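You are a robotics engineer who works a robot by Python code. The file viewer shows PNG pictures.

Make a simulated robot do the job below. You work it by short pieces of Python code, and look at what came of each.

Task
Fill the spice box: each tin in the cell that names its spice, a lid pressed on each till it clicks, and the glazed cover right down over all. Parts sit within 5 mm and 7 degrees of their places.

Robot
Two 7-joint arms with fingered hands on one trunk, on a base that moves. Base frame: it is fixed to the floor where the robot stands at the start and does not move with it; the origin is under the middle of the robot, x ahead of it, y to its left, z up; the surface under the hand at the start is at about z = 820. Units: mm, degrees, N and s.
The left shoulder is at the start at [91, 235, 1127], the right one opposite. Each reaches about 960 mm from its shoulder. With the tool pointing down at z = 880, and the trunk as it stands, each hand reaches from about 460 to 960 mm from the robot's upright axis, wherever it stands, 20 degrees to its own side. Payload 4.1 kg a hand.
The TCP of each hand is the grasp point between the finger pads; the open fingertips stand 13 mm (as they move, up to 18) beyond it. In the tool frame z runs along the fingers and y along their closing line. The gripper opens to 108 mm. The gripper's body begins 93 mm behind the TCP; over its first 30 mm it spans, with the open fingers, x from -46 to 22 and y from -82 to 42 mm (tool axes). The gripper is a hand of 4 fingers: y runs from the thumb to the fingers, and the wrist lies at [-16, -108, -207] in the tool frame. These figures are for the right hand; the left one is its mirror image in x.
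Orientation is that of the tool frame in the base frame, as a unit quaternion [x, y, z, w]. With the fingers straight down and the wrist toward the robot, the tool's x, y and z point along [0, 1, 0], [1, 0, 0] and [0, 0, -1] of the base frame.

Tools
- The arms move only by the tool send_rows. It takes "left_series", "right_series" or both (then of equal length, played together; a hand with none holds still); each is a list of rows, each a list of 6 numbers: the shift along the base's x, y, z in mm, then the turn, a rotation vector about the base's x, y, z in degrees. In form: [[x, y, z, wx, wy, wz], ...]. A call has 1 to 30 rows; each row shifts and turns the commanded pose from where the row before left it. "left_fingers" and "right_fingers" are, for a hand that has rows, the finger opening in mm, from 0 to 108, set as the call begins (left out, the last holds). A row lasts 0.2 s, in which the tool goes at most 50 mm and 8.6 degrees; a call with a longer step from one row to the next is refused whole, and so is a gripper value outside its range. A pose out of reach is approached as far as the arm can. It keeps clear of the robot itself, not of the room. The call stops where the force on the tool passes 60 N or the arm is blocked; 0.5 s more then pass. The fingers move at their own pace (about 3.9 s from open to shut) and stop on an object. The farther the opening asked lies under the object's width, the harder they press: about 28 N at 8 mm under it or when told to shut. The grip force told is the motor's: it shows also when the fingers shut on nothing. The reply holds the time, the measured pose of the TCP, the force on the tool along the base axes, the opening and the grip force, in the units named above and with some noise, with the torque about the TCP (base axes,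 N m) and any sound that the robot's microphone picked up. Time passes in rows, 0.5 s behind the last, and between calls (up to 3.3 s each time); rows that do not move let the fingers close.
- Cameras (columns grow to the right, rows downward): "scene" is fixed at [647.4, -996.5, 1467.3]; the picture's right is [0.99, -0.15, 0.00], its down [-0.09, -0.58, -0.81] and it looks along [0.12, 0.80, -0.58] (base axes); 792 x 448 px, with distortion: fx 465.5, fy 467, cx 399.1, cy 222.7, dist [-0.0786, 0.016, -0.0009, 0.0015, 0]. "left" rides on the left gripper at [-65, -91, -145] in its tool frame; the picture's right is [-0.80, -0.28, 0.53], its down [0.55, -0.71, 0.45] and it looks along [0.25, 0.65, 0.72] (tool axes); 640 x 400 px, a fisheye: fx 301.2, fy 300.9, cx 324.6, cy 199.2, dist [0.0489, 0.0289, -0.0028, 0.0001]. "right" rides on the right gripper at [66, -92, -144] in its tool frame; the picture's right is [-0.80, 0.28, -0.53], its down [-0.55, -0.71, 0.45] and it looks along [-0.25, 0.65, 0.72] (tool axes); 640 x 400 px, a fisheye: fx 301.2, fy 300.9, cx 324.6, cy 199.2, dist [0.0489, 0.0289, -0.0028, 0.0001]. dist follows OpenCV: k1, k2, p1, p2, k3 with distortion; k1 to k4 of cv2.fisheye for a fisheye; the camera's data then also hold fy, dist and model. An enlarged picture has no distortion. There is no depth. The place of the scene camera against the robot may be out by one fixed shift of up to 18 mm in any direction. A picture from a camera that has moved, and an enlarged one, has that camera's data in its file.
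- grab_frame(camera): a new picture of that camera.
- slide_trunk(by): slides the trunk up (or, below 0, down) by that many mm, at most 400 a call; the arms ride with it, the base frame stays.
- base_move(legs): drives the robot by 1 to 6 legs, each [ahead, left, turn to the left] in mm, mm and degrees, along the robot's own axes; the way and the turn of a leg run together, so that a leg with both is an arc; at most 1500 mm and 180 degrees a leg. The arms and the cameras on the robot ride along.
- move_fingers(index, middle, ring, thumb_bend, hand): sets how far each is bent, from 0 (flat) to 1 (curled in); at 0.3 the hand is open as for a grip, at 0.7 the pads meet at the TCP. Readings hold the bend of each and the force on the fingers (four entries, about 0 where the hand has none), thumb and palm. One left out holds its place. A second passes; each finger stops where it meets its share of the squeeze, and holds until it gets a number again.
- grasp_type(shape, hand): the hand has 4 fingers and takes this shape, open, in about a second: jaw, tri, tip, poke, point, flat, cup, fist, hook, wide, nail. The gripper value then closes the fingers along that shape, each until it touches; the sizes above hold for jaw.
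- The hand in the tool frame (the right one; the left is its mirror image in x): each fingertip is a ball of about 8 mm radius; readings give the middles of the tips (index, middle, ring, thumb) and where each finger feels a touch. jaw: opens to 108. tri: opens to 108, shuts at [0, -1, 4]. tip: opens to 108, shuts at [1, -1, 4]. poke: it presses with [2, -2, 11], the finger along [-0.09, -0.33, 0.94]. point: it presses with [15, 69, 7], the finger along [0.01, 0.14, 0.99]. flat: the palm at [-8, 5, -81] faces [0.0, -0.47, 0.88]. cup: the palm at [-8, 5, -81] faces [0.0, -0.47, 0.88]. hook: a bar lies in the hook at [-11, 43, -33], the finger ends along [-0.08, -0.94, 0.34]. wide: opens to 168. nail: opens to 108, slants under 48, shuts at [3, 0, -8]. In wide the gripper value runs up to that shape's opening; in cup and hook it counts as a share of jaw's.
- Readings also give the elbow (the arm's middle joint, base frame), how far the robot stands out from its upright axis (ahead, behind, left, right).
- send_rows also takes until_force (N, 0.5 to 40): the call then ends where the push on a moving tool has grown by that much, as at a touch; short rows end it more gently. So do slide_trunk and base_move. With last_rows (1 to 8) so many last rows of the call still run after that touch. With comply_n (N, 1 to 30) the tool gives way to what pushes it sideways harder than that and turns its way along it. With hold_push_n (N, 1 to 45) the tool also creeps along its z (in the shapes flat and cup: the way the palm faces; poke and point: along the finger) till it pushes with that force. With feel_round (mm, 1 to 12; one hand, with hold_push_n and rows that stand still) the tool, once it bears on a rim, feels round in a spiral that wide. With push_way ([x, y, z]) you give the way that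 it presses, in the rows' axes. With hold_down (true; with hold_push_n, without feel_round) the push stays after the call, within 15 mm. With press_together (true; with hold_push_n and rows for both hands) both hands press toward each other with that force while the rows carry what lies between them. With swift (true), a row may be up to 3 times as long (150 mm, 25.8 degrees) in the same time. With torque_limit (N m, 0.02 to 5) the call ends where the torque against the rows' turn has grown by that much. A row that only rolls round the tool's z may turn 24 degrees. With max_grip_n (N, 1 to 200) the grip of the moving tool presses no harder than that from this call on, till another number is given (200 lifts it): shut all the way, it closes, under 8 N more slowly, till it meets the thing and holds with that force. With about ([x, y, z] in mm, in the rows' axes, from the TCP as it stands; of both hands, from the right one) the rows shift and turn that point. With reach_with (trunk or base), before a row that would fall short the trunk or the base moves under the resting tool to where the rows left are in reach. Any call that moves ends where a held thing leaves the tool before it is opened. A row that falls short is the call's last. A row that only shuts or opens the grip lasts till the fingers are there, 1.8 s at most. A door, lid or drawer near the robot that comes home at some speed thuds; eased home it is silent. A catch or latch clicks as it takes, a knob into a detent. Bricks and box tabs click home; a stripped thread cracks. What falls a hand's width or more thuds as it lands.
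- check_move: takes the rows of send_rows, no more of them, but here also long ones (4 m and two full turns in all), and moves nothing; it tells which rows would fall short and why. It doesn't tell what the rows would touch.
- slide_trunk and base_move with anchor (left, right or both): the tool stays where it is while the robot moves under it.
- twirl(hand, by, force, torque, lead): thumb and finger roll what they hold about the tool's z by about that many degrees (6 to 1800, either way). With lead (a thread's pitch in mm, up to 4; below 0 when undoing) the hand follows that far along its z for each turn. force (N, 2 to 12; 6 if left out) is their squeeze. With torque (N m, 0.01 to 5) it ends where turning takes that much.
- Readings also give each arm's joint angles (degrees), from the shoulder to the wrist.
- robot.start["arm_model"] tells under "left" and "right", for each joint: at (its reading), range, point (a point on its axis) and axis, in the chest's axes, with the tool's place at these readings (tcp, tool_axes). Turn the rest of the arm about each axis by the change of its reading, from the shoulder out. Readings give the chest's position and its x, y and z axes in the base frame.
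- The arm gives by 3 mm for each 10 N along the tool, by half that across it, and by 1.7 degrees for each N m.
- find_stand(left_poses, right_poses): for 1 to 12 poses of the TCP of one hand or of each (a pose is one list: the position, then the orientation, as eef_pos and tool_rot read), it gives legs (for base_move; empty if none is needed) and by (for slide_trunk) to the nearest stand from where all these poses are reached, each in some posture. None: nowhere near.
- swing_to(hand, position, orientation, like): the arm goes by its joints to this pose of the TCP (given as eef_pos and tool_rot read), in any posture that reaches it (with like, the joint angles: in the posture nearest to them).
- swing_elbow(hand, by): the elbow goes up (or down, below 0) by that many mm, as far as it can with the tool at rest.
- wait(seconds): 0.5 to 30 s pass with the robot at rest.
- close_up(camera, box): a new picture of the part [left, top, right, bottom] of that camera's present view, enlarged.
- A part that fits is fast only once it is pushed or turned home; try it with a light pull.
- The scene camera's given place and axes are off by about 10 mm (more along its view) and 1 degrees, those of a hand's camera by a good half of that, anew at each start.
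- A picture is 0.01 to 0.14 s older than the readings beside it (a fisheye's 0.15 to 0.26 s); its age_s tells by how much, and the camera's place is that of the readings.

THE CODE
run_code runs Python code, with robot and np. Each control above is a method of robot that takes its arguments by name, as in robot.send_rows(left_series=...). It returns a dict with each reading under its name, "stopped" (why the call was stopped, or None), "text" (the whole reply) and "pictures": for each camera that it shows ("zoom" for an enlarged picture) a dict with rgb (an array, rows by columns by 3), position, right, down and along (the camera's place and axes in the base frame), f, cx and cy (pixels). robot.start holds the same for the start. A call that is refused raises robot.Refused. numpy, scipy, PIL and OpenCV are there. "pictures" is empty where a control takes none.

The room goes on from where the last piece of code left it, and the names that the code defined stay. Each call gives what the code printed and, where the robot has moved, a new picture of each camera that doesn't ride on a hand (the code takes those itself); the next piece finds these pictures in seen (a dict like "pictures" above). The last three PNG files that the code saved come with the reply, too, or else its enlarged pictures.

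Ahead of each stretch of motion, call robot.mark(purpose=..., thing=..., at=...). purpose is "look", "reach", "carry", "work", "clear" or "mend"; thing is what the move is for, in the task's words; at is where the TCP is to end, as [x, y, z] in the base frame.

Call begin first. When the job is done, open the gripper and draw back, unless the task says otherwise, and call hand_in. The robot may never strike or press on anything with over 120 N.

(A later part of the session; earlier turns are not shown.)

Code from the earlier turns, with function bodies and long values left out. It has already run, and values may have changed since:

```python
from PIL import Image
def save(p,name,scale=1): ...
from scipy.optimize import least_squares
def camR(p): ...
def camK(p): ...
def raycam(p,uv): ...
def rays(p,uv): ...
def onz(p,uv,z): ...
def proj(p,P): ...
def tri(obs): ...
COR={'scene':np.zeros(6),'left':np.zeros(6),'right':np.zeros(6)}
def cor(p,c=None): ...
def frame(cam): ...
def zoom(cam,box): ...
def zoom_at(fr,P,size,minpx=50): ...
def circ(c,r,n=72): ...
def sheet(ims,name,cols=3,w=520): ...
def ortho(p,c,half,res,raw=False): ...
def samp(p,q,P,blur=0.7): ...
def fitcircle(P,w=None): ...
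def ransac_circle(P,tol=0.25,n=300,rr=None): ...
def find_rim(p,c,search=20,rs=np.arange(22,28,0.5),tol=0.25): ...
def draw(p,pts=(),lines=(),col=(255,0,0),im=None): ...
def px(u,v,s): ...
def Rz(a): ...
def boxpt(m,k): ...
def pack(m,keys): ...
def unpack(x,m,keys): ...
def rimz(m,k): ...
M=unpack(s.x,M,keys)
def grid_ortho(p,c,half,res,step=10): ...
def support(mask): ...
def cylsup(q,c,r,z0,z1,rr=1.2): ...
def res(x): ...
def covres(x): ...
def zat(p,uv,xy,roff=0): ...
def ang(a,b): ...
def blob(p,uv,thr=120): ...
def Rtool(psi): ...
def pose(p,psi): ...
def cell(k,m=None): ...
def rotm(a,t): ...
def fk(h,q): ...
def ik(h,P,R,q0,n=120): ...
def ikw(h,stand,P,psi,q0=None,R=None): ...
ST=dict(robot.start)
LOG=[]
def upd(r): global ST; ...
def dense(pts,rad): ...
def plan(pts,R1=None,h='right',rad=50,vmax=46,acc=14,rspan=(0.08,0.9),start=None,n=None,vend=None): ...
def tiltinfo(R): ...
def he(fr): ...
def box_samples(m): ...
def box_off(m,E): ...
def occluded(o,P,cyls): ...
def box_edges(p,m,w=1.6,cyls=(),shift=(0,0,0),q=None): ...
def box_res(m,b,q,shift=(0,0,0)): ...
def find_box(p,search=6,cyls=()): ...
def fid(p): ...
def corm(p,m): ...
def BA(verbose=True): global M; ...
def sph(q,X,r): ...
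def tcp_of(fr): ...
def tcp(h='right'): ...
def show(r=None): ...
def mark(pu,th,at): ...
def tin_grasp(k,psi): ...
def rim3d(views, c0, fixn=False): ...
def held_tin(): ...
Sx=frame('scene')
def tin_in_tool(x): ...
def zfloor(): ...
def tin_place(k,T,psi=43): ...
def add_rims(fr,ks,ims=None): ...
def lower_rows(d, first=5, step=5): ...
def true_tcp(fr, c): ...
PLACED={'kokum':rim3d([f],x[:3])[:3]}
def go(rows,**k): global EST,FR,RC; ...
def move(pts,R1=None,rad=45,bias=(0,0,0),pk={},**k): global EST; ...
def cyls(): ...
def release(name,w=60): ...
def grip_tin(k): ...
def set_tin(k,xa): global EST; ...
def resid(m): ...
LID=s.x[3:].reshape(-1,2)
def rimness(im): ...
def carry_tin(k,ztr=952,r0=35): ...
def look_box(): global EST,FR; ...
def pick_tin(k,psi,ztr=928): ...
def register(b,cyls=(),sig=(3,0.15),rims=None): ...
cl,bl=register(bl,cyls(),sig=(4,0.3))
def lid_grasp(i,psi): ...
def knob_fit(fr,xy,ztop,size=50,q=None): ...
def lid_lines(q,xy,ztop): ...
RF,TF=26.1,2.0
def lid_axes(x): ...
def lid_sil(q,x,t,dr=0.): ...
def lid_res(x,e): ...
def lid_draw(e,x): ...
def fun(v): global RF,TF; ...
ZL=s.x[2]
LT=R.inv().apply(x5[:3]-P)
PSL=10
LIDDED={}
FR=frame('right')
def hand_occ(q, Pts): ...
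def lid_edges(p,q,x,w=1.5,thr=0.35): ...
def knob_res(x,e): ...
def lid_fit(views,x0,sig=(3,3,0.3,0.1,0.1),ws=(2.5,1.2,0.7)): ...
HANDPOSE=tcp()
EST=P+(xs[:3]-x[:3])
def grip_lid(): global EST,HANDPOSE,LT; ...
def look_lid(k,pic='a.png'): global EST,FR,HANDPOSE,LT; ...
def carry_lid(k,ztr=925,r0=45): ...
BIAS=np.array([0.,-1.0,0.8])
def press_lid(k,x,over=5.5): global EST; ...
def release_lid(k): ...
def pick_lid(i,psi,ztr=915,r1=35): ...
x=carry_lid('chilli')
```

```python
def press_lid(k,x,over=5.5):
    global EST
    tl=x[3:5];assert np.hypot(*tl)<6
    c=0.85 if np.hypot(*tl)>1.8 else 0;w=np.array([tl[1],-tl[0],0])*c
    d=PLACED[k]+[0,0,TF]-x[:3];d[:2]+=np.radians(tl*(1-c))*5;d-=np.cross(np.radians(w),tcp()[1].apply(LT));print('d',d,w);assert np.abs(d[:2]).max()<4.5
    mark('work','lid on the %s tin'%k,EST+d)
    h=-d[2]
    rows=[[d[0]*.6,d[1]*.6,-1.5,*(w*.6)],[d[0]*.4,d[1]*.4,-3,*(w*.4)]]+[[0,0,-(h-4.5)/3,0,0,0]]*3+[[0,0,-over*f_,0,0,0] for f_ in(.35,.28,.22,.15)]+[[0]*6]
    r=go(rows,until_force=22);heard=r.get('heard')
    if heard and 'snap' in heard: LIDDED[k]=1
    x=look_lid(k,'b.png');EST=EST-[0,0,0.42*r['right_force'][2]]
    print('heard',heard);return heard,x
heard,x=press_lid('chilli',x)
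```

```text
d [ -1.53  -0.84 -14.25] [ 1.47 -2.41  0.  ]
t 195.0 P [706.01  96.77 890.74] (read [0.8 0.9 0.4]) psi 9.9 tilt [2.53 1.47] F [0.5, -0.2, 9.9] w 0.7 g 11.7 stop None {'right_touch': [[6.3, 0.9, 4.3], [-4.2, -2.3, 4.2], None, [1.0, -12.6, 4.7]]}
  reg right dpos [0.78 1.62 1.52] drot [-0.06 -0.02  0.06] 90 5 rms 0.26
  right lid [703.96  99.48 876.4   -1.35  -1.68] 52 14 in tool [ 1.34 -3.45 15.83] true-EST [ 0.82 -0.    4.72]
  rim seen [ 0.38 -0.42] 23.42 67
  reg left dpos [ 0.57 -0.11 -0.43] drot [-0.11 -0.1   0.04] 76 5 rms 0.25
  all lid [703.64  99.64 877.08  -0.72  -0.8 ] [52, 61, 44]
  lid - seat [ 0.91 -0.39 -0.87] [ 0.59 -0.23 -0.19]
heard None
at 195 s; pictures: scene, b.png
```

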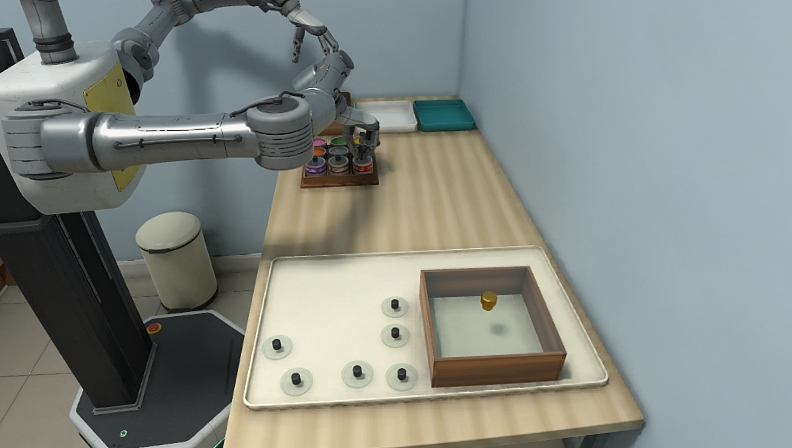

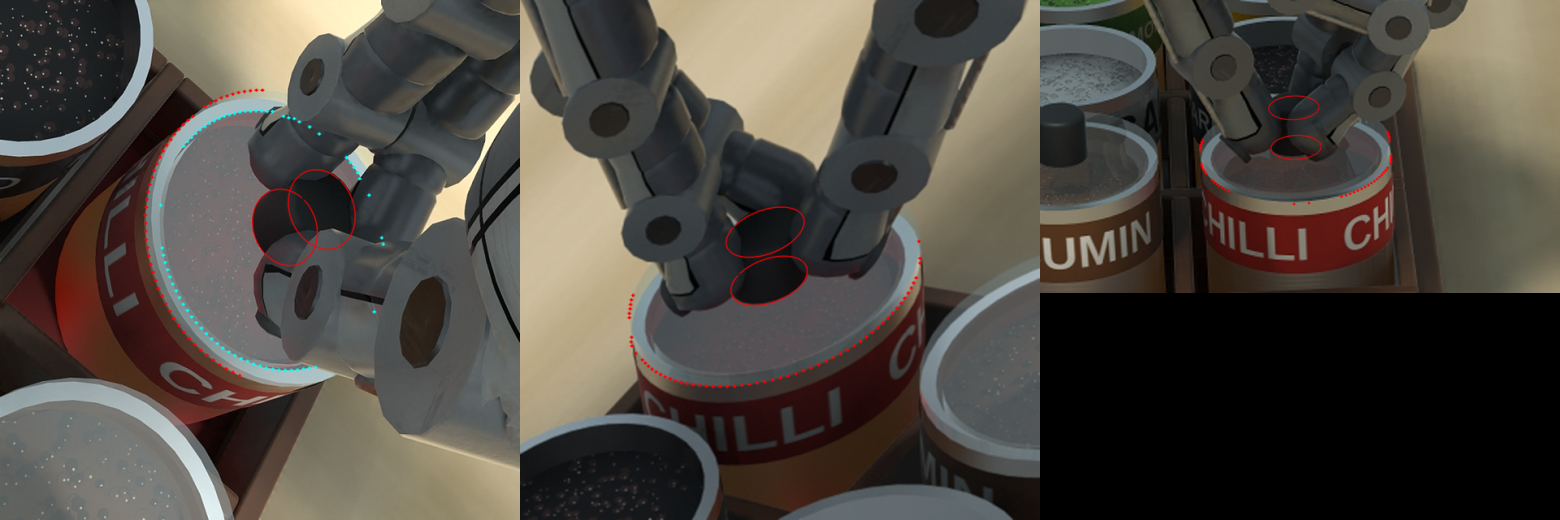

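```python
r=go([[0,0,-1.3,0,0,0],[0,0,-1.0,0,0,0]],until_force=12);print(r.get('heard'))
```

```text
t 196.0 P [706.59  96.78 890.11] (read [-0.6  0.4  1.2]) psi 9.9 tilt [2.31 1.37] F [-0.5, -1.8, 13.8] w 0.8 g 11.7 stop None {'right_touch': [[6.6, 1.4, 5.2], [-4.5, -2.2, 2.7], None, [1.3, -13.7, 8.0]], 'heard': 'snap'}
snap
at 196 s; pictures: scene
```

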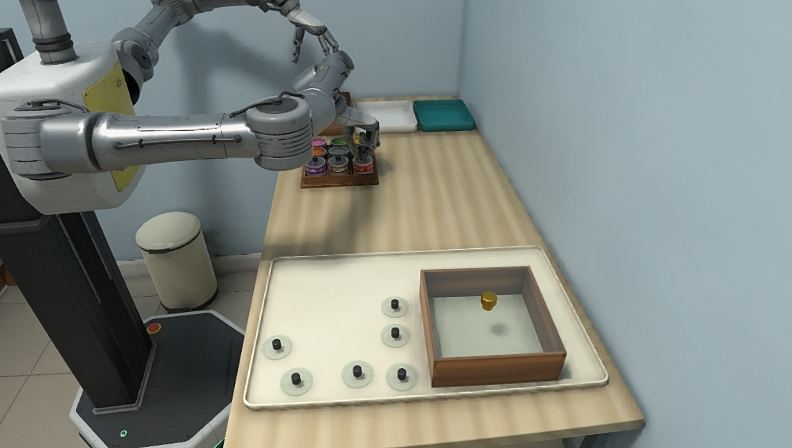

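```python
LIDDED['chilli']=1
def release_lid(k):
    mark('clear','lid on the %s tin'%k,EST+[0,0,9]);go([[0,0,3,0,0,0]]*3,right_fingers=22)
LID_T=np.array([0.2,2.2,1.3])
def lid_in_tool(y0):
    global HANDPOSE
    HANDPOSE=P,R=tcp();L=P+R.apply([0.2,y0,15.2])
    p=zoom_at(FR,L,80);x,E=lid_fit([(p,cor(p))],np.r_[L,0,0],sig=(3,3,2,.1,.1),ws=(2.8,1.2,.7))
    T=R.inv().apply(x[:3]-P);print('lid in tool',T,len(E[0]['uv']),len(E[0]['kuv']))
    Image.fromarray(lid_draw(E[0],x)).save('c.png');return T,len(E[0]['uv'])
def pick_lid(i,psi,ztr=915,r1=35):
    global LT,EST
    G=lid_grasp(i,psi);mark('reach','lid',G)
    move([[*EST[:2],932],[*G[:2],ztr],G],Rtool(psi),rad=[22,r1],bias=-BIAS,right_fingers=27,pk=dict(rspan=(0.08,0.86)))
    assert np.linalg.norm(ST['right_force'])<10
    T,n=lid_in_tool(2.2);R=tcp()[1];d=R.apply(T-[0.2,2.2,15.0]);d[2]+=max(0,ST['right_force'][2]-1)*0.35
    assert n>35 and np.abs(d).max()<4,d
    EST=np.r_[LID[i]+[0.27,0.07],ZL]-R.apply(T)
    r=go([[*d,0,0,0]]+[[0]*6]*5,right_fingers=0,max_grip_n=12);print(d,ST['right_finger forces'])
    LT,n=lid_in_tool(ST['right_fingertips'][3][1]+12.8)
    assert 1<r['right_gripper_width']<8 and min(np.array(ST['right_finger forces'])[[0,1,4]])>1.5 and LT[2]<15.9
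release_lid('chilli');pick_lid(2,-15);x=carry_lid('dal')
```

```text
t 197.3 P [706.77  97.41 893.35] (read [-0.2  0.9  0.5]) psi 9.9 tilt [2.35 1.29] F [-1.1, 0.1, 0.0] w 29.0 g 0.0 stop None {}
t 202.0 P [ 512.34 -466.41  844.71] (read [-1.7 -0.6  0.6]) psi -15.0 tilt [-0.09 -0.07] F [0.2, -0.1, 4.2] w 27.4 g 0.0 stop None {'right_touch': [[10.3, 22.5, 12.8], None, None, None]}
lid in tool [ 0.66  3.37 13.95] 57 14
t 204.4 P [ 513.51 -465.83  846.83] (read [ 0.2 -0.4 -1.2]) psi -15.0 tilt [-0.15 -0.01] F [-0.2, -0.3, 0.4] w 3.7 g 8.3 stop None {'left_mean force': [-0.07, 0.16, -0.01], 'right_mean force': [-0.01, 0.13, 0.59], 'right_touch': [[6.5, 6.4, 5.6], [-5.6, 5.7, 6.6], None, [1.1, -5.2, 2.6]]}
[1.25 0.14 2.16] [5.8, 5.5, 0.0, 0.1, 9.1, 0.1]
lid in tool [-0.22  1.99 16.09] 48 14
Traceback (most recent call last):
  File "code56", line 23, in <module>
    release_lid('chilli');pick_lid(2,-15);x=carry_lid('dal')
                          ~~~~~~~~^^^^^^^
  File "code56", line 22, in pick_lid
    assert 1<r['right_gripper_width']<8 and min(np.array(ST['right_finger forces'])[[0,1,4]])>1.5 and LT[2]<15.9
           ^^^^^^^^^^^^^^^^^^^^^^^^^^^^^^^^^^^^^^^^^^^^^^^^^^^^^^^^^^^^^^^^^^^^^^^^^^^^^^^^^^^^^^^^^^^^^^^^^^^^^
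AssertionError
at 204 s; pictures: scene, c.png
```

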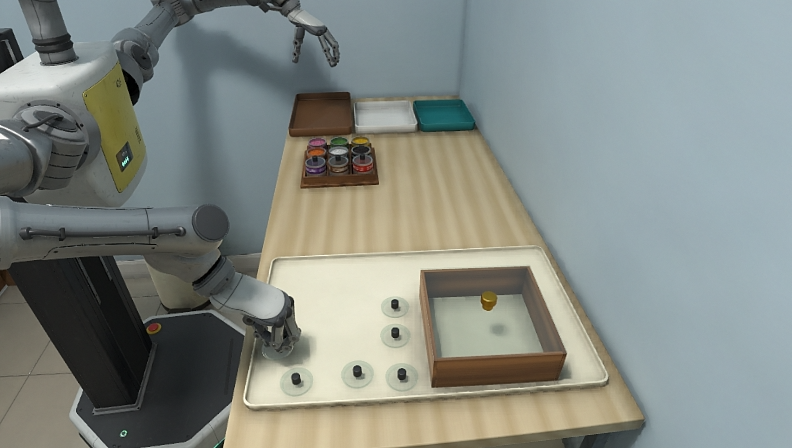

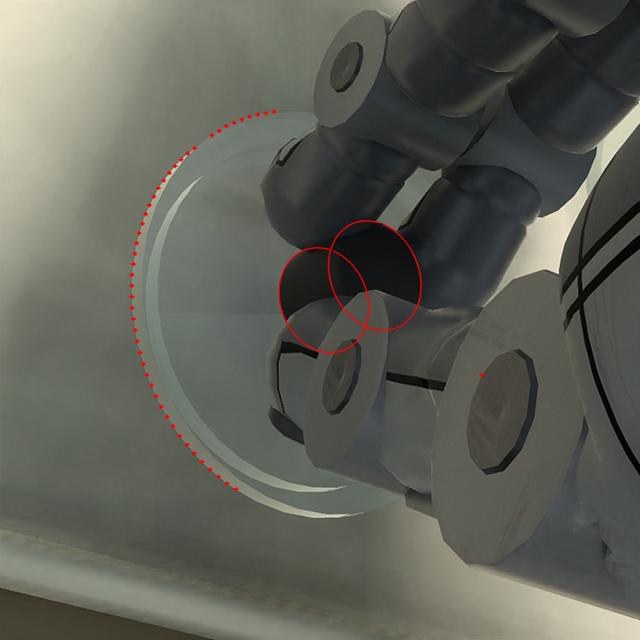

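```python
x=carry_lid('dal')
```

```text
t 209.9 P [582.2  164.19 909.55] (read [-0.9  0.4 -2.2]) psi 9.8 tilt [-0.09 -0.01] F [-0.4, -0.4, -0.1] w 4.1 g 12.3 stop None {'right_touch': [[5.9, 6.4, 3.9], [-6.1, 5.4, 4.3], None, [1.2, -5.4, 2.2]]}
[92.1, 15.2, -71.3, 92.9, -125.7, 90.0, -91.9]
  reg right dpos [-5.92  2.78 -2.13] drot [-1.43 -0.96 -0.2 ] 69 1 rms 0.30
  right lid [580.9  162.57 894.4    0.06   1.02] 47 14 in tool [-1.13  2.38 15.93] true-EST [-1.2  -1.31  2.96]
  rim seen [ 0.31 -4.72] 24.01 77
  reg left dpos [ 0.22  0.02 -0.62] drot [-0.14 -0.14  0.05] 65 6 rms 0.25
  all lid [581.57 162.39 893.79  -0.95   3.  ] [47, 30, 22]
  lid - seat [-0.69 -2.15 17.11] [-0.02 -2.33 16.5 ]
at 210 s; pictures: scene, a.png
```

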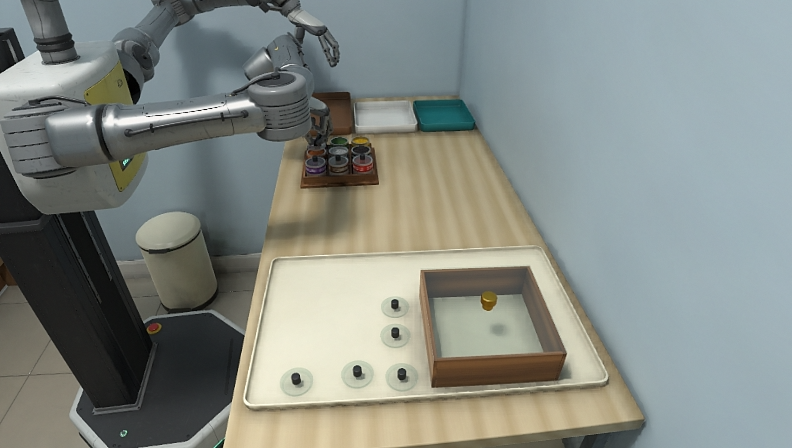

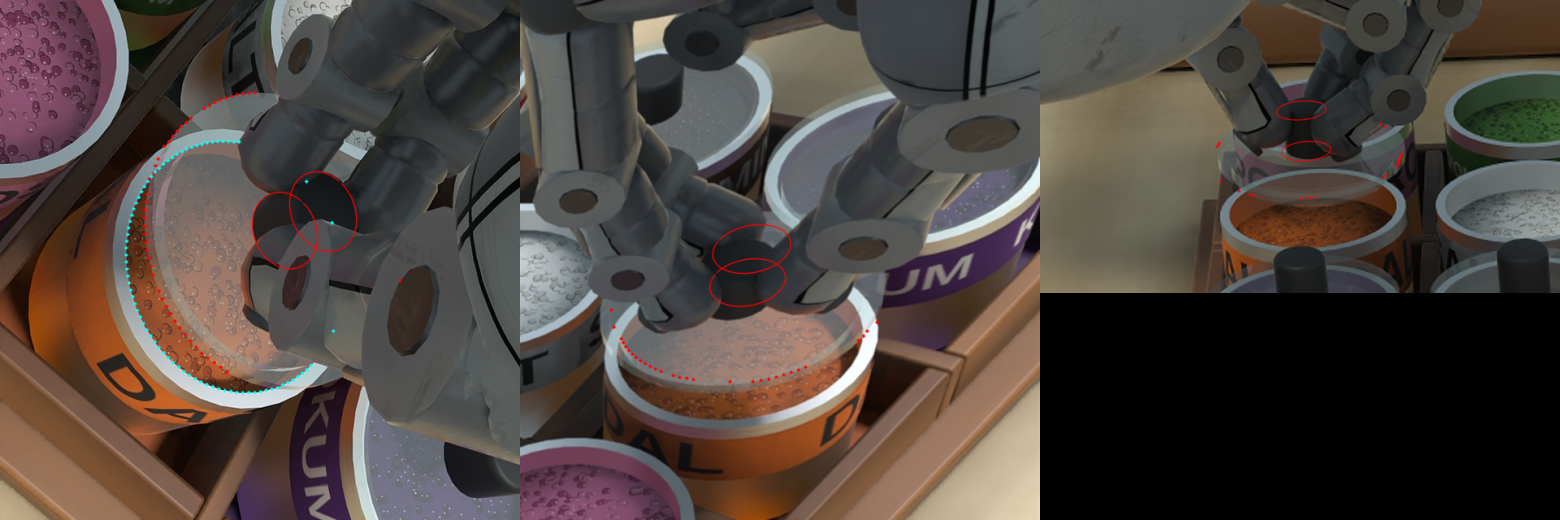

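```python
def register2(fr,sig=(3,0.12),x0=np.zeros(6),cy=None):
    c0=COR[fr['cam']];Fs=[];cy=cyls() if cy is None else cy
    for k,c in PLACED.items():
        if k in LIDDED: continue
        try:
            p=zoom_at(fr,c,75,30);f=find_rim(p,c,5,[23.0,23.4,23.8],0.35)
            if f['n']>62 and abs(f['r']-M['ri'][0])<0.6 and np.linalg.norm(f['c']-c)<7: Fs.append((k,c,p,f['uv'][::8]))
        except Exception: pass
    pb=zoom_at(fr,np.r_[M['box'][:2],855],250);b=None
    def fun(x,fs):
        r=[(np.linalg.norm(onz(cor(p,c0+x),uv,c[2])-c,axis=1)-M['ri'][0])/0.2 for k,c,p,uv in Fs]
        if b is not None: r.append(box_res(M,b,cor(pb,c0+x))/0.35)
        r=np.concatenate(r)
        return np.r_[np.sign(r)*fs*np.sqrt(np.log1p((r/fs)**2)),(x-x0)/np.repeat(sig,3)]
    x=np.array(x0,float)
    if Fs:
        for fs in (10,1): x=least_squares(fun,x,args=(fs,),x_scale='jac').x
    for w in ((1.0,0.8) if Fs else (2.0,1.2,0.8)):
        q=cor(pb,c0+x);b=box_edges(pb,M,w,cy,q=q);k_=~hand_occ(q,onz(q,b['uv'],848).reshape(-1,3));b['E']=b['E'][k_];b['uv']=b['uv'][k_]
        x=least_squares(fun,x,args=(1,),x_scale='jac').x
    e=box_res(M,b,cor(pb,c0+x))
    print('  reg',fr['cam'],'dpos',camR(fr)@x[:3],'drot',camR(fr)@x[3:],[f[0][:3] for f in Fs],'edges',(np.abs(e)<.6).sum(),'of',len(e))
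    return c0+x
XL=cl-COR['left']
def look_lid(k,pic='a.png'):
    global EST,FR,HANDPOSE,LT,XL
    FR=frame('right');HANDPOSE=P,R=tcp()
    cr=register2(FR)
    t=true_tcp(FR,cr);HANDPOSE=(t,R);L=t+R.apply(LT);p=zoom_at(FR,P+R.apply(LT)-[0,0,6],90);q=cor(p,cr)
    x,E=lid_fit([(p,q)],np.r_[L,0,0],sig=(1,1,.4,1,1),ws=(1.5,0.7,));LT=R.inv().apply(x[:3]-t);print('  right lid',x,len(E[0]['uv']),len(E[0]['kuv']),'in tool',LT,'true-EST',t-EST)
    ims=[lid_draw(E[0],x)]
    if k not in LIDDED:
      try:
        f=find_rim(p,PLACED[k],5,[23.4],0.3);a_,b_,r_=fitcircle(onz(q,f['uv'],PLACED[k][2]));print('  rim seen',np.array([a_,b_])-PLACED[k][:2],round(r_,2),f['n']);ims[0]=draw(p,f['uv'],col=(0,255,255),im=ims[0])
      except Exception as e: print(e)
    FL=frame('left');cl=register2(FL,sig=(1.5,.1),x0=XL)
    p2=zoom_at(FL,x[:3],85);q2=cor(p2,cl);p3=zoom_at(Sx,x[:3],70,30)
    try:
        xa,E=lid_fit([(p,q),(p2,q2),(p3,cor(p3))],x,sig=(1,1,1,2,2),ws=(0.8,0.6));print('  all lid',xa,[len(e['uv']) for e in E]);ims+=[lid_draw(e,xa) for e in E[1:]]
    except Exception as e: print(e);xa=x;ims+=[p2,p3]
    sheet(ims,pic,3,520);EST=t
    print('  lid - seat',x[:3]-PLACED[k]-[0,0,TF],xa[:3]-PLACED[k]-[0,0,TF])
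    return (x+2*xa)/3
LT=np.array([-0.2,2.0,15.9]);x=look_lid('dal')
```

```text
reg right dpos [-1.86  1.92 -2.39] drot [-0.04 -0.    0.04] ['dal', 'ros', 'car', 'tur'] edges 67 of 68
  right lid [582.72 165.76 891.27   0.66   0.34] 46 14 in tool [-0.69  2.28 15.94] true-EST [ 2.    2.78 -3.13]
  rim seen [0.02 0.03] 23.41 81
  reg left dpos [ 0.46 -0.41 -0.22] drot [-0.07 -0.11  0.07] ['dal', 'sal', 'ros', 'mus', 'car', 'tur'] edges 62 of 62
  all lid [582.46 165.83 891.53   0.86  -1.45] [45, 51, 26]
  lid - seat [ 1.14  1.05 13.98] [ 0.87  1.12 14.25]
at 210 s; pictures: a.png
```

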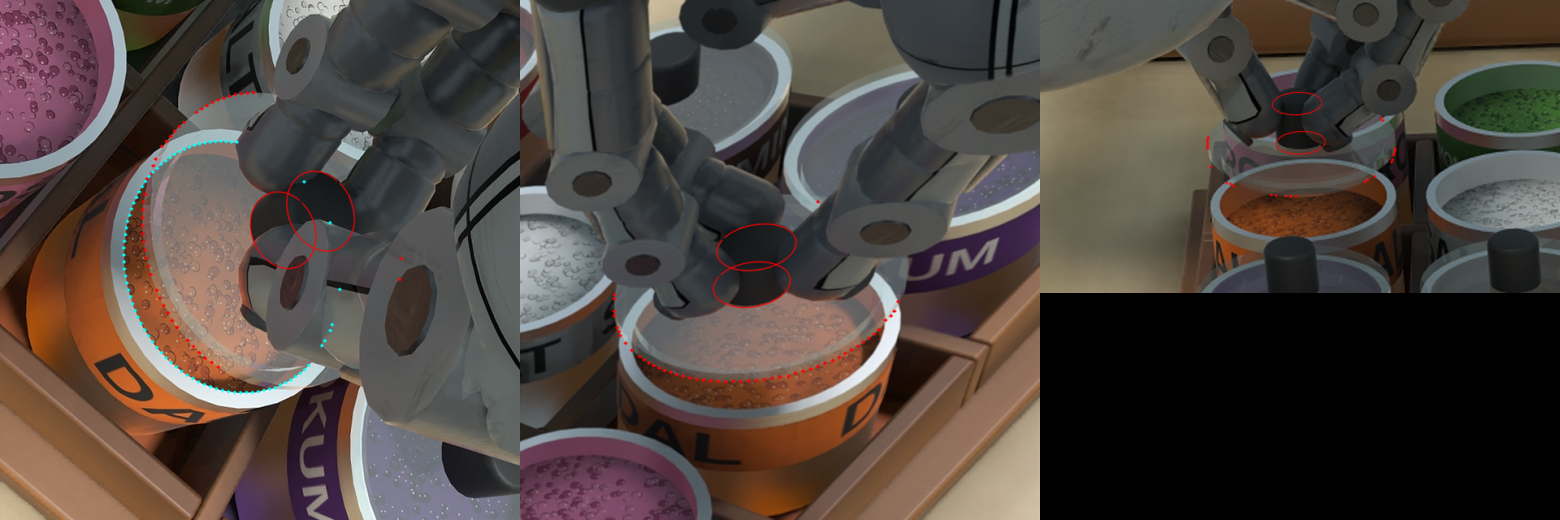

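```python
def pick_lid(i,psi,ztr=915,r1=35,w=27):
    global LT,EST
    G=lid_grasp(i,psi);mark('reach','lid',G)
    move([[*EST[:2],932],[*G[:2],ztr],G],Rtool(psi),rad=[22,r1],bias=-BIAS,right_fingers=w,pk=dict(rspan=(0.08,0.86)))
    assert np.linalg.norm(ST['right_force'])<10
    close_lid(i)
def close_lid(i):
    global LT,EST
    T,n=lid_in_tool(2.2);R=tcp()[1];d=R.apply(T-[0.2,2.2,14.7]);d[2]+=max(0,ST['right_force'][2]-1.5)*0.25
    assert n>35 and np.abs(d).max()<4,d
    EST=np.r_[LID[i]+[0.27,0.07],ZL]-R.apply(T)
    r=go([[*d,0,0,0]]+[[0]*6]*5,right_fingers=0,max_grip_n=12);print(d,ST['right_finger forces'])
    LT,n=lid_in_tool(ST['right_fingertips'][3][1]+12.8)
    assert 1<r['right_gripper_width']<8 and min(np.array(ST['right_finger forces'])[[0,1,4]])>1.5 and LT[2]<16.2
BIAS=np.array([-0.4,-1.2,0.4])
heard,x=press_lid('dal',x,7.3);assert heard=='snap'
release_lid('dal');pick_lid(6,-20);x=carry_lid('salt')
```

```text
d [ -0.89  -1.17 -14.16] [-0. -0.  0.]
t 212.4 P [580.85 163.16 890.57] (read [-0.   0.  -0.1]) psi 9.8 tilt [0.06 0.16] F [-0.2, -0.3, 12.6] w 4.1 g 12.2 stop None {'right_touch': [[6.2, 8.2, 7.9], [-5.7, 5.8, 5.2], None, [1.2, -6.9, 4.1]], 'heard': 'snap'}
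  reg right dpos [-0.93  0.75  0.86] drot [-0.03 -0.03  0.03] ['ros', 'mus', 'car', 'tur'] edges 58 of 61
  right lid [582.49 163.73 875.91  -0.57  -0.59] 48 14 in tool [-0.63  2.38 15.6 ] true-EST [ 0.53 -0.99  5.75]
  reg left dpos [ 0.47 -0.6  -0.13] drot [-0.07 -0.1   0.07] ['sal', 'ros', 'mus', 'car', 'tur'] edges 57 of 57
  all lid [581.79 163.96 877.13   0.04  -0.18] [48, 63, 54]
  lid - seat [ 0.9  -0.99 -1.38] [ 0.2  -0.75 -0.16]
heard snap
t 213.5 P [580.49 163.21 894.43] (read [-1.2  1.1 -0.4]) psi 9.7 tilt [-0.18 -0.06] F [0.4, 0.8, -0.2] w 20.9 g 0.1 stop None {}
t 218.5 P [ 550.45 -538.91  845.37] (read [-0.5  1.  -1. ]) psi -20.0 tilt [0.14 0.24] F [-0.7, -0.3, 2.7] w 26.3 g 0.0 stop None {'right_touch': [None, [-13.6, 18.1, 13.0], None, [2.8, -24.9, 13.4]]}
lid in tool [ 0.25 -0.24 16.57] 61 14
t 220.1 P [ 547.21 -537.92  846.38] (read [-0.1  0.7  0.3]) psi -20.0 tilt [-0.09  0.32] F [-2.8, -0.1, 7.0] w 5.4 g 12.2 stop None {'left_mean force': [-0.01, -0.02, -0.02], 'right_mean force': [-2.09, -0.52, 8.8], 'right_touch': [[4.8, 8.0, 4.9], [-5.4, 8.4, 4.5], None, [3.8, -12.3, 11.3]]}
[-2.27  0.9  -1.57] [2.9, 2.5, 0.0, 0.1, 14.2, 0.0]
lid in tool [ 0.23  3.56 14.97] 46 14
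t 225.2 P [639.68 161.69 901.45] (read [-2.6  0.  -0.1]) psi 10.1 tilt [-0.05 -0.06] F [-0.4, 0.4, 0.4] w 4.4 g 12.4 stop None {'right_touch': [[5.7, 8.4, 4.8], [-5.3, 7.4, 5.4], None, [0.8, -4.2, 4.0]]}
[91.0, 16.3, -71.4, 84.7, -126.1, 84.2, -99.8]
  reg right dpos [-2.07  1.78  1.97] drot [-0.1  -0.09 -0.1 ] ['sal', 'ros', 'car', 'tur'] edges 77 of 77
  right lid [641.52 163.94 889.02  -1.55   0.35] 33 14 in tool [ 0.2   3.9  14.64] true-EST [-0.93  0.95 -2.58]
  rim seen [0.02 0.05] 23.44 68
  reg left dpos [ 0.49 -0.82  0.02] drot [-0.05 -0.11  0.06] ['ros', 'mus', 'car', 'tur'] edges 65 of 65
  all lid [641.11 163.94 889.    -1.33  -0.97] [34, 35, 42]
  lid - seat [-0.6   0.97 11.75] [-1.02  0.97 11.73]
at 225 s; pictures: scene, b.png, c.png, a.png
```

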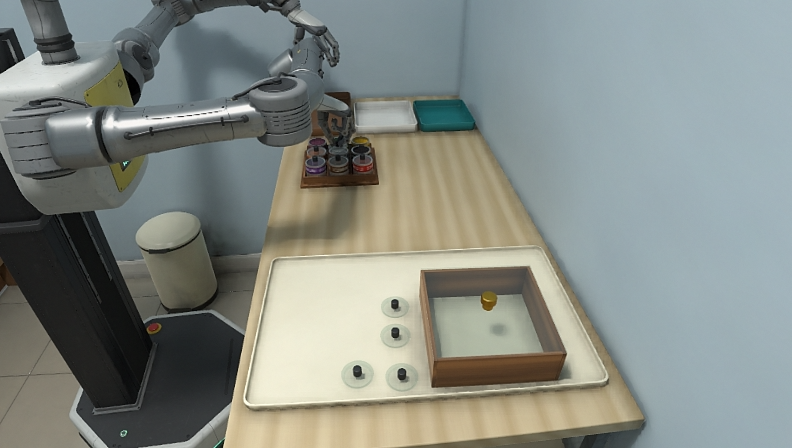

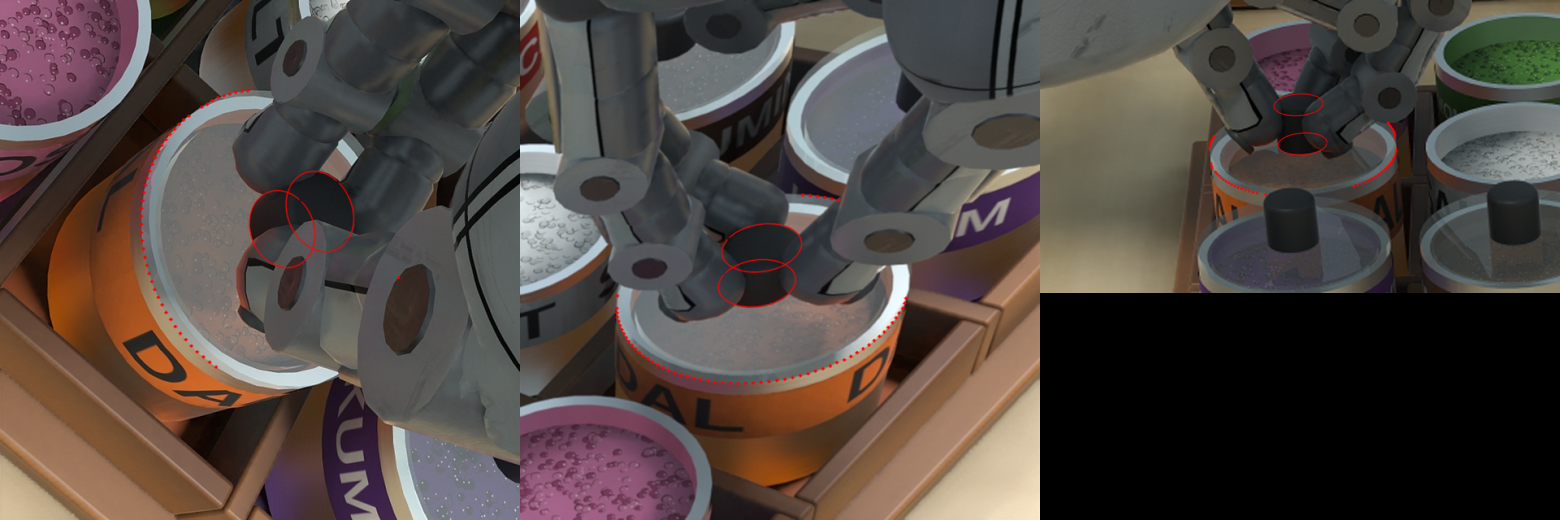

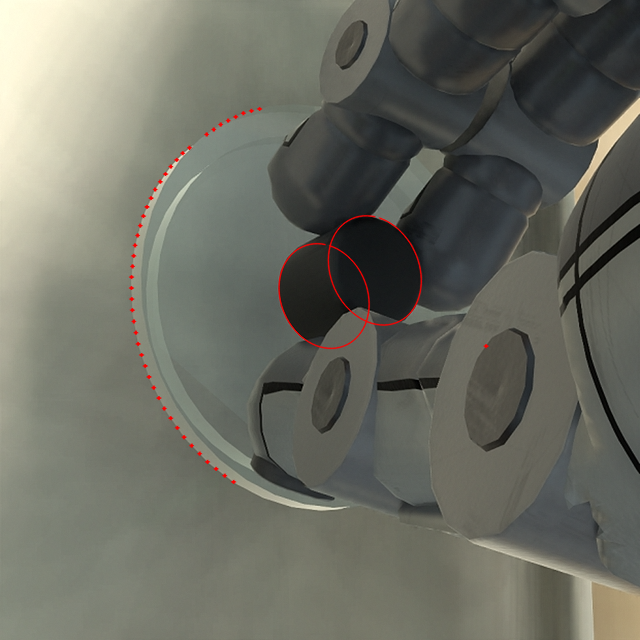

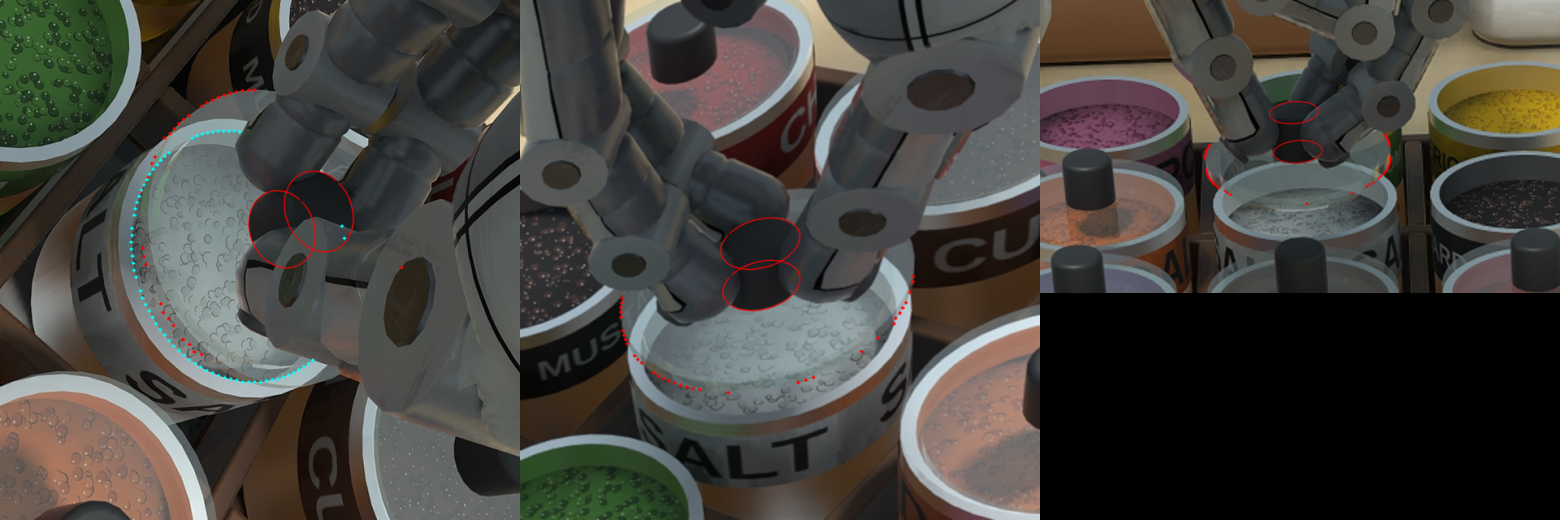

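```python
def close_lid(i):
    global LT,EST
    T,n=lid_in_tool(2.2);R=tcp()[1];d=R.apply(T-[0.2,2.2,14.7])*0.7;Fz=ST['right_force'][2]
    touch=any(t is not None for t in LOG[-1].get('right_touch',[]))
    d[2]=max(0,Fz-0.8)*0.35 if touch else -np.clip(T[2]-15.6,0.3,2.5)
    assert n>35 and np.abs(d).max()<4,d
    EST=np.r_[LID[i]+[0.27,0.07],ZL]-R.apply(T);EST[2]=ZL+14.8-d[2]
    r=go([[*d,0,0,0]]+[[0]*6]*5,right_fingers=0,max_grip_n=12);print(d,ST['right_finger forces'])
    LT,n=lid_in_tool(ST['right_fingertips'][3][1]+12.8)
    assert 1<r['right_gripper_width']<8 and min(np.array(ST['right_finger forces'])[[0,1,4]])>1.5 and LT[2]<16.2
BIAS=np.array([0.3,-1.3,0.4])
heard,x=press_lid('salt',x,7.3);assert heard=='snap'
release_lid('salt');pick_lid(7,-25);x=carry_lid('mustard')
```

```text
d [  0.76  -1.02 -11.73] [-0.  0.  0.]
t 227.7 P [638.39 162.75 889.83] (read [-0.5 -1.9  0.6]) psi 10.0 tilt [-0.1   0.23] F [0.8, -1.3, 14.8] w 5.4 g 12.2 stop None {'right_touch': [[6.2, 9.1, 5.4], [-4.4, 6.6, 7.1], None, [3.0, -9.2, 8.5]], 'heard': 'snap'}
  reg right dpos [-0.79  0.11  0.92] drot [-0.11 -0.13  0.02] ['ros', 'car', 'tur'] edges 67 of 67
  right lid [641.9  163.25 876.24  -0.34  -0.49] 50 14 in tool [-0.14  4.02 14.81] true-EST [-0.56  0.57  6.42]
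  reg left dpos [ 0.58 -0.65 -0.1 ] drot [-0.05 -0.1   0.06] ['ros', 'mus', 'car', 'tur'] edges 59 of 59
  all lid [641.33 163.42 877.21  -0.16  -0.14] [50, 63, 68]
  lid - seat [-0.23  0.28 -1.04] [-0.79  0.45 -0.07]
heard snap
t 228.8 P [638.35 162.69 892.89] (read [-0.9 -1.5 -1.4]) psi 10.0 tilt [-0.1   0.04] F [0.1, 0.1, 0.9] w 23.4 g 0.0 stop None {}
t 233.8 P [ 644.52 -538.74  846.15] (read [-0.4 -0.3 -1.4]) psi -24.9 tilt [0.16 0.3 ] F [-0.6, 0.5, 1.8] w 27.4 g 0.0 stop None {'right_touch': [[8.7, 22.1, 12.9], None, None, None]}
lid in tool [ 1.81  1.25 14.39] 61 14
t 235.5 P [ 644.9  -538.02  844.97] (read [-0.6  1.1 -0.3]) psi -24.9 tilt [-0.01  0.24] F [-1.0, -0.1, 2.4] w 9.3 g 11.7 stop None {'left_mean force': [0.03, -0.08, -0.02], 'right_mean force': [0.08, 0.12, 1.32], 'right_touch': [[6.3, 3.8, 6.8], [-3.8, 0.9, 2.8], None, [1.4, -10.7, 4.1]]}
[-0.13  1.3   0.35] [6.1, 1.2, 0.0, 0.1, 6.7, 0.0]
lid in tool [ 1.35 -1.99 15.05] 54 14
Traceback (most recent call last):
  File "code60", line 14, in <module>
    release_lid('salt');pick_lid(7,-25);x=carry_lid('mustard')
                        ~~~~~~~~^^^^^^^
  File "code59", line 7, in pick_lid
    close_lid(i)
    ~~~~~~~~~^^^
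  File "code60", line 11, in close_lid
    assert 1<r['right_gripper_width']<8 and min(np.array(ST['right_finger forces'])[[0,1,4]])>1.5 and LT[2]<16.2
           ^^^^^^^^^^^^^^^^^^^^^^^^^^^^^^^^^^^^^^^^^^^^^^^^^^^^^^^^^^^^^^^^^^^^^^^^^^^^^^^^^^^^^^^^^^^^^^^^^^^^^
AssertionError
at 235 s; pictures: scene, b.png, c.png
```

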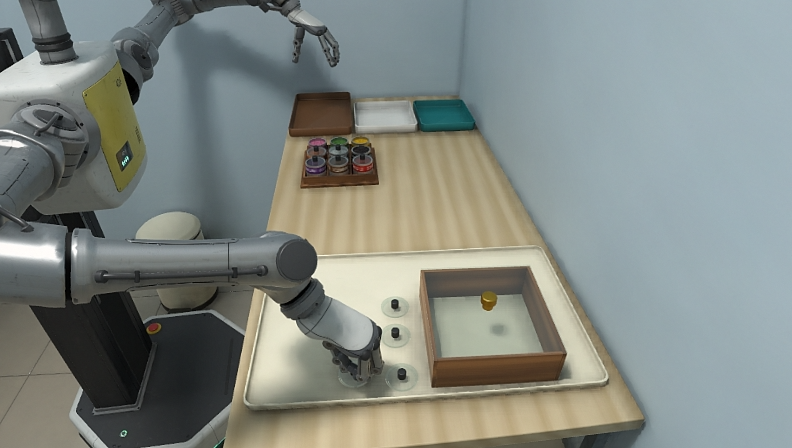

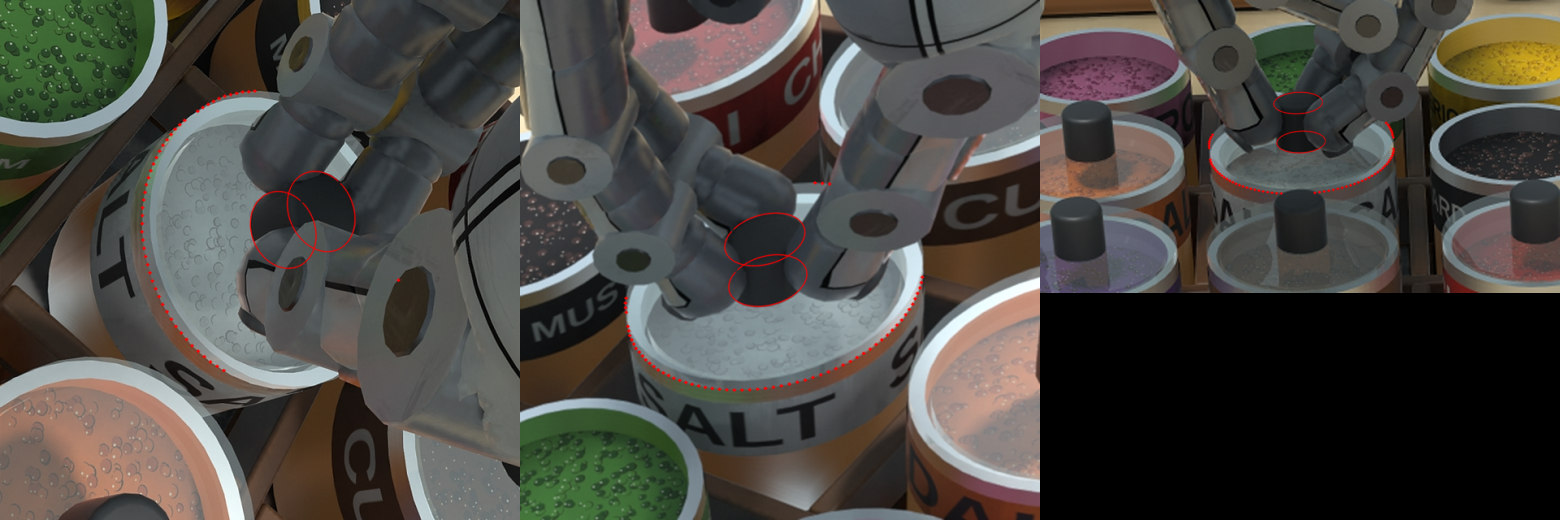

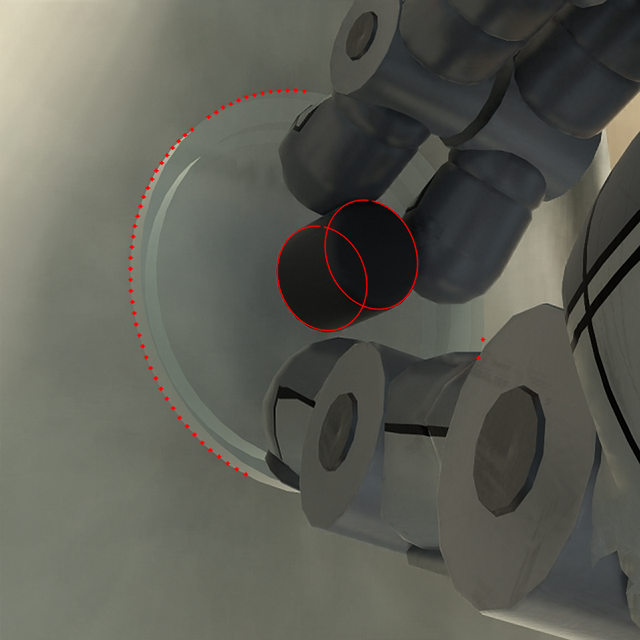

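```python
r=go([[0,0,0.4,0,0,0]]);print(ST['right_finger forces'])
LT,n=lid_in_tool(ST['right_fingertips'][3][1]+12.8)
assert r['right_gripper_width']<8 and min(np.array(ST['right_finger forces'])[[0,1,4]])>1.5 and LT[2]<16.2
x=carry_lid('mustard')
```

```text
t 236.9 P [ 644.45 -534.37  845.64] (read [-1.2 -0.4  0.3]) psi -24.9 tilt [0.14 0.23] F [0.7, -0.3, -0.1] w 5.7 g 8.3 stop None {'right_touch': [[5.8, 0.7, 4.2], [-4.4, -1.0, 4.2], None, [0.2, -10.5, 3.0]]}
[5.6, 3.3, 0.0, 0.1, 6.5, 0.0]
lid in tool [ 0.92 -3.1  14.89] 52 14
t 242.8 P [708.05 161.57 905.33] (read [-0.6 -0.7 -2. ]) psi 10.2 tilt [-0.19  0.03] F [-0.2, -0.6, -1.1] w 0.0 g 10.0 stop None {'right_touch': [[6.3, 3.3, 3.9], [-5.3, -3.1, 3.9], None, [-0.2, -9.1, 4.1]]}
[91.4, 15.9, -71.7, 71.8, -124.0, 76.7, -110.0]
  reg right dpos [-0.75  0.78 -0.77] drot [-0.11 -0.05  0.  ] ['ros', 'mus', 'car', 'tur'] edges 94 of 94
  right lid [704.73 162.48 889.12   3.04   3.65] 44 14 in tool [ 0.84 -2.54 15.63] true-EST [ 0.64  1.52 -1.44]
  rim seen [ 0.1  -0.03] 23.5 74
  reg left dpos [ 0.45 -0.43 -0.09] drot [-0.06 -0.1   0.07] ['ros', 'mus', 'car', 'tur'] edges 83 of 83
  all lid [704.95 162.45 889.06   2.43   4.49] [45, 57, 29]
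  lid - seat [ 1.15  1.54 11.83] [ 1.37  1.51 11.78]
at 243 s; pictures: scene, c.png, a.png
```

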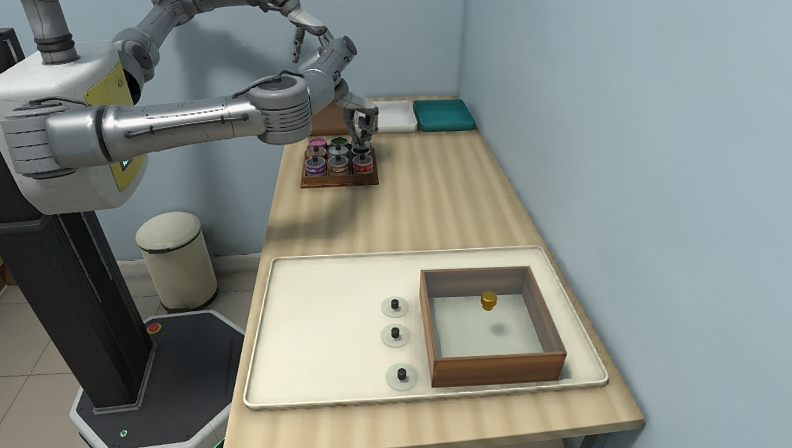

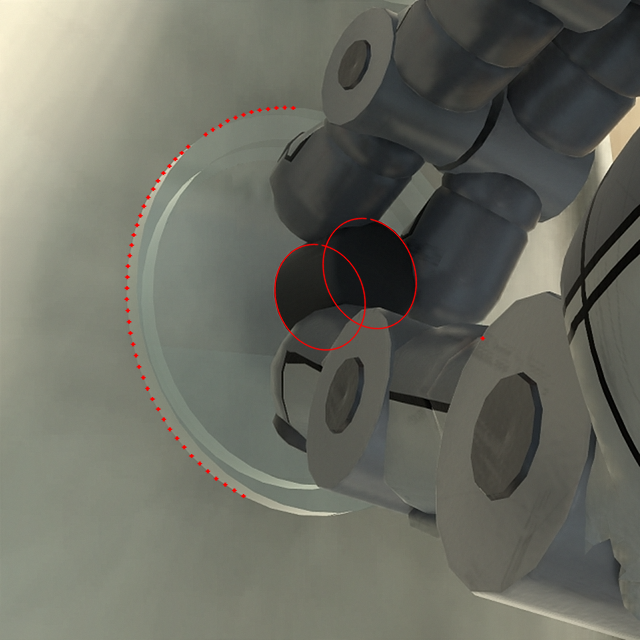

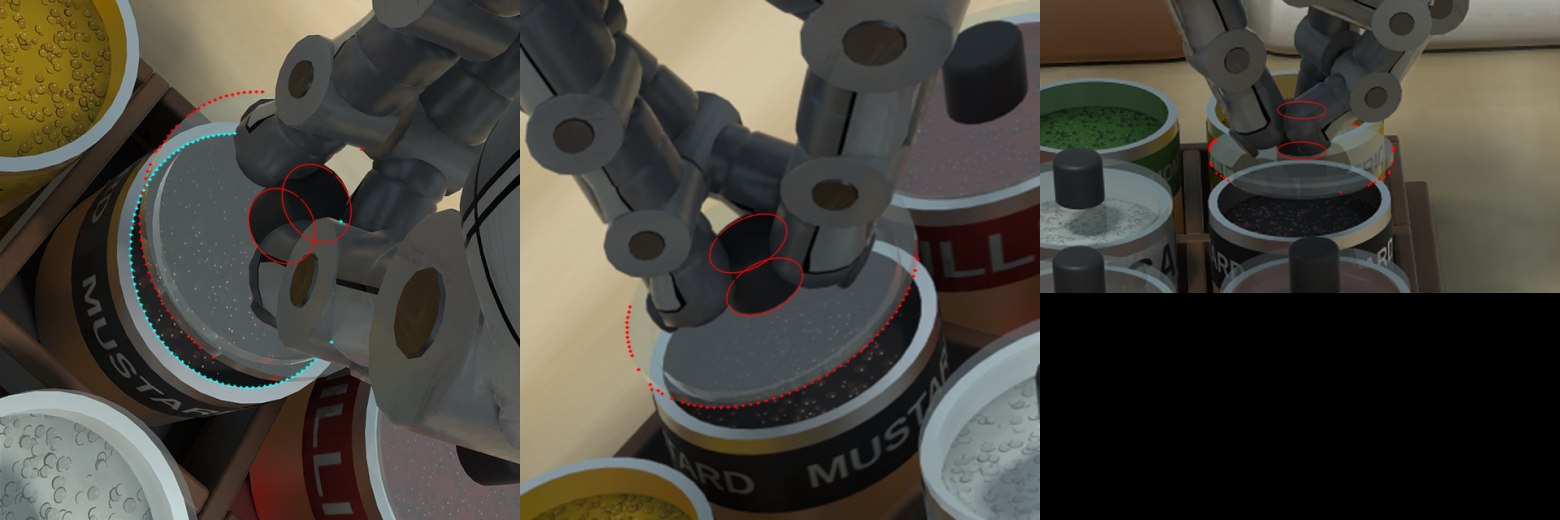

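```python
def close_lid(i):
    global LT,EST
    T,n=lid_in_tool(2.2);R=tcp()[1];d=R.apply(T-[0.2,1.6,14.7])*0.7;Fz=ST['right_force'][2]
    touch=any(t is not None for t in LOG[-1].get('right_touch',[]))
    d[2]=0.3+max(0,Fz-0.5)*0.35 if touch else -np.clip(T[2]-15.6,0.0,2.5)
    assert n>35 and np.abs(d).max()<4,d
    EST=np.r_[LID[i]+[0.27,0.07],ZL]-R.apply(T);EST[2]=ZL+14.8-d[2]
    r=go([[*d,0,0,0]]+[[0]*6]*6,right_fingers=0,max_grip_n=11);print(d,ST['right_finger forces'])
    LT,n=lid_in_tool(ST['right_fingertips'][3][1]+12.8)
    assert 1<r['right_gripper_width']<8 and min(np.array(ST['right_finger forces'])[[0,1,4]])>1.5 and LT[2]<16.2
LID_T=np.array([0.2,1.6,1.8]);BIAS=np.array([0.,-1.7,0.6])
heard,x=press_lid('mustard',x,7.3);assert heard=='snap'
release_lid('mustard');pick_lid(1,-85,920,25,w=25);x=carry_lid('rose')
```

```text
d [ -1.87  -2.44 -11.71] [ 3.58 -2.24  0.  ]
t 245.3 P [705.24 158.89 891.68] (read [-1.2  1.  -1.4]) psi 10.1 tilt [2.01 3.82] F [0.6, -1.0, 12.4] w 0.0 g 11.5 stop None {'right_touch': [[6.4, 2.8, 3.9], [-5.0, -1.4, 4.3], None, [0.8, -10.9, 6.2]], 'heard': 'snap'}
  reg right dpos [-0.59  1.3   0.02] drot [-0.12 -0.05  0.04] ['ros', 'car', 'tur'] edges 76 of 79
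  right lid [703.26 160.92 876.3   -0.37  -0.33] 50 14 in tool [ 0.29 -2.07 15.55] true-EST [-0.76  0.3   6.16]
  reg left dpos [ 0.58 -0.51 -0.08] drot [-0.08 -0.09  0.07] ['ros', 'car', 'tur'] edges 69 of 69
  all lid [702.67 161.05 877.22   0.01  -0.24] [51, 55, 61]
  lid - seat [-0.32 -0.02 -0.99] [-0.91  0.1  -0.06]
heard snap
t 246.4 P [705.96 160.6  895.09] (read [-1.8 -1.6 -1.7]) psi 10.0 tilt [2.07 3.66] F [-0.8, -0.9, 0.0] w 21.5 g 0.1 stop None {}
t 251.5 P [ 722.69 -395.37  846.76] (read [ 0.9 -0.9 -2. ]) psi -85.0 tilt [ 0.05 -0.18] F [0.1, 1.0, 1.2] w 25.5 g 0.0 stop None {}
lid in tool [-1.11  1.62 19.05] 63 14
t 253.4 P [ 722.88 -395.38  846.26] (read [ 0.1 -0.  -0.3]) psi -84.9 tilt [ 0.23 -0.11] F [-0.5, 0.6, 6.4] w 4.4 g 11.2 stop None {'left_mean force': [-0.14, 0.06, -0.01], 'right_mean force': [-0.79, 0.46, 6.35], 'right_touch': [[5.7, 9.2, 8.4], [-4.2, 7.8, 4.5], None, [0.7, -6.0, 5.6]]}
[-0.91 -0.1  -2.5 ] [7.6, 3.2, 0.0, 0.0, 12.4, 0.1]
lid in tool [-0.6   3.55 14.98] 48 14
t 258.7 P [578.13 225.73 902.78] (read [-1.  -0.5 -1.9]) psi 10.0 tilt [-0.04 -0.17] F [-0.1, 0.6, -1.4] w 5.1 g 11.0 stop None {'right_touch': [[5.1, 7.0, 5.2], [-5.5, 6.8, 5.3], None, [1.7, -3.7, 4.2]]}
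[105.5, 7.8, -84.5, 80.4, -113.9, 76.9, -87.4]
  reg right dpos [0.65 0.62 0.16] drot [-0.08 -0.03 -0.05] ['ros'] edges 63 of 63
  right lid [582.51 226.14 888.15  -0.68  -0.89] 38 14 in tool [-0.53  3.66 14.91] true-EST [-1.29 -0.26 -3.2 ]
  rim seen [ 0.   -0.08] 23.4 73
  reg left dpos [ 0.82 -0.92  0.07] drot [-0.02 -0.07  0.06] ['ros', 'car', 'tur'] edges 44 of 44
  all lid [582.33 226.13 888.41  -1.33  -0.73] [43, 52, 19]
  lid - seat [-1.2  -0.21 10.86] [-1.38 -0.22 11.12]
at 259 s; pictures: scene, b.png, c.png, a.png
```

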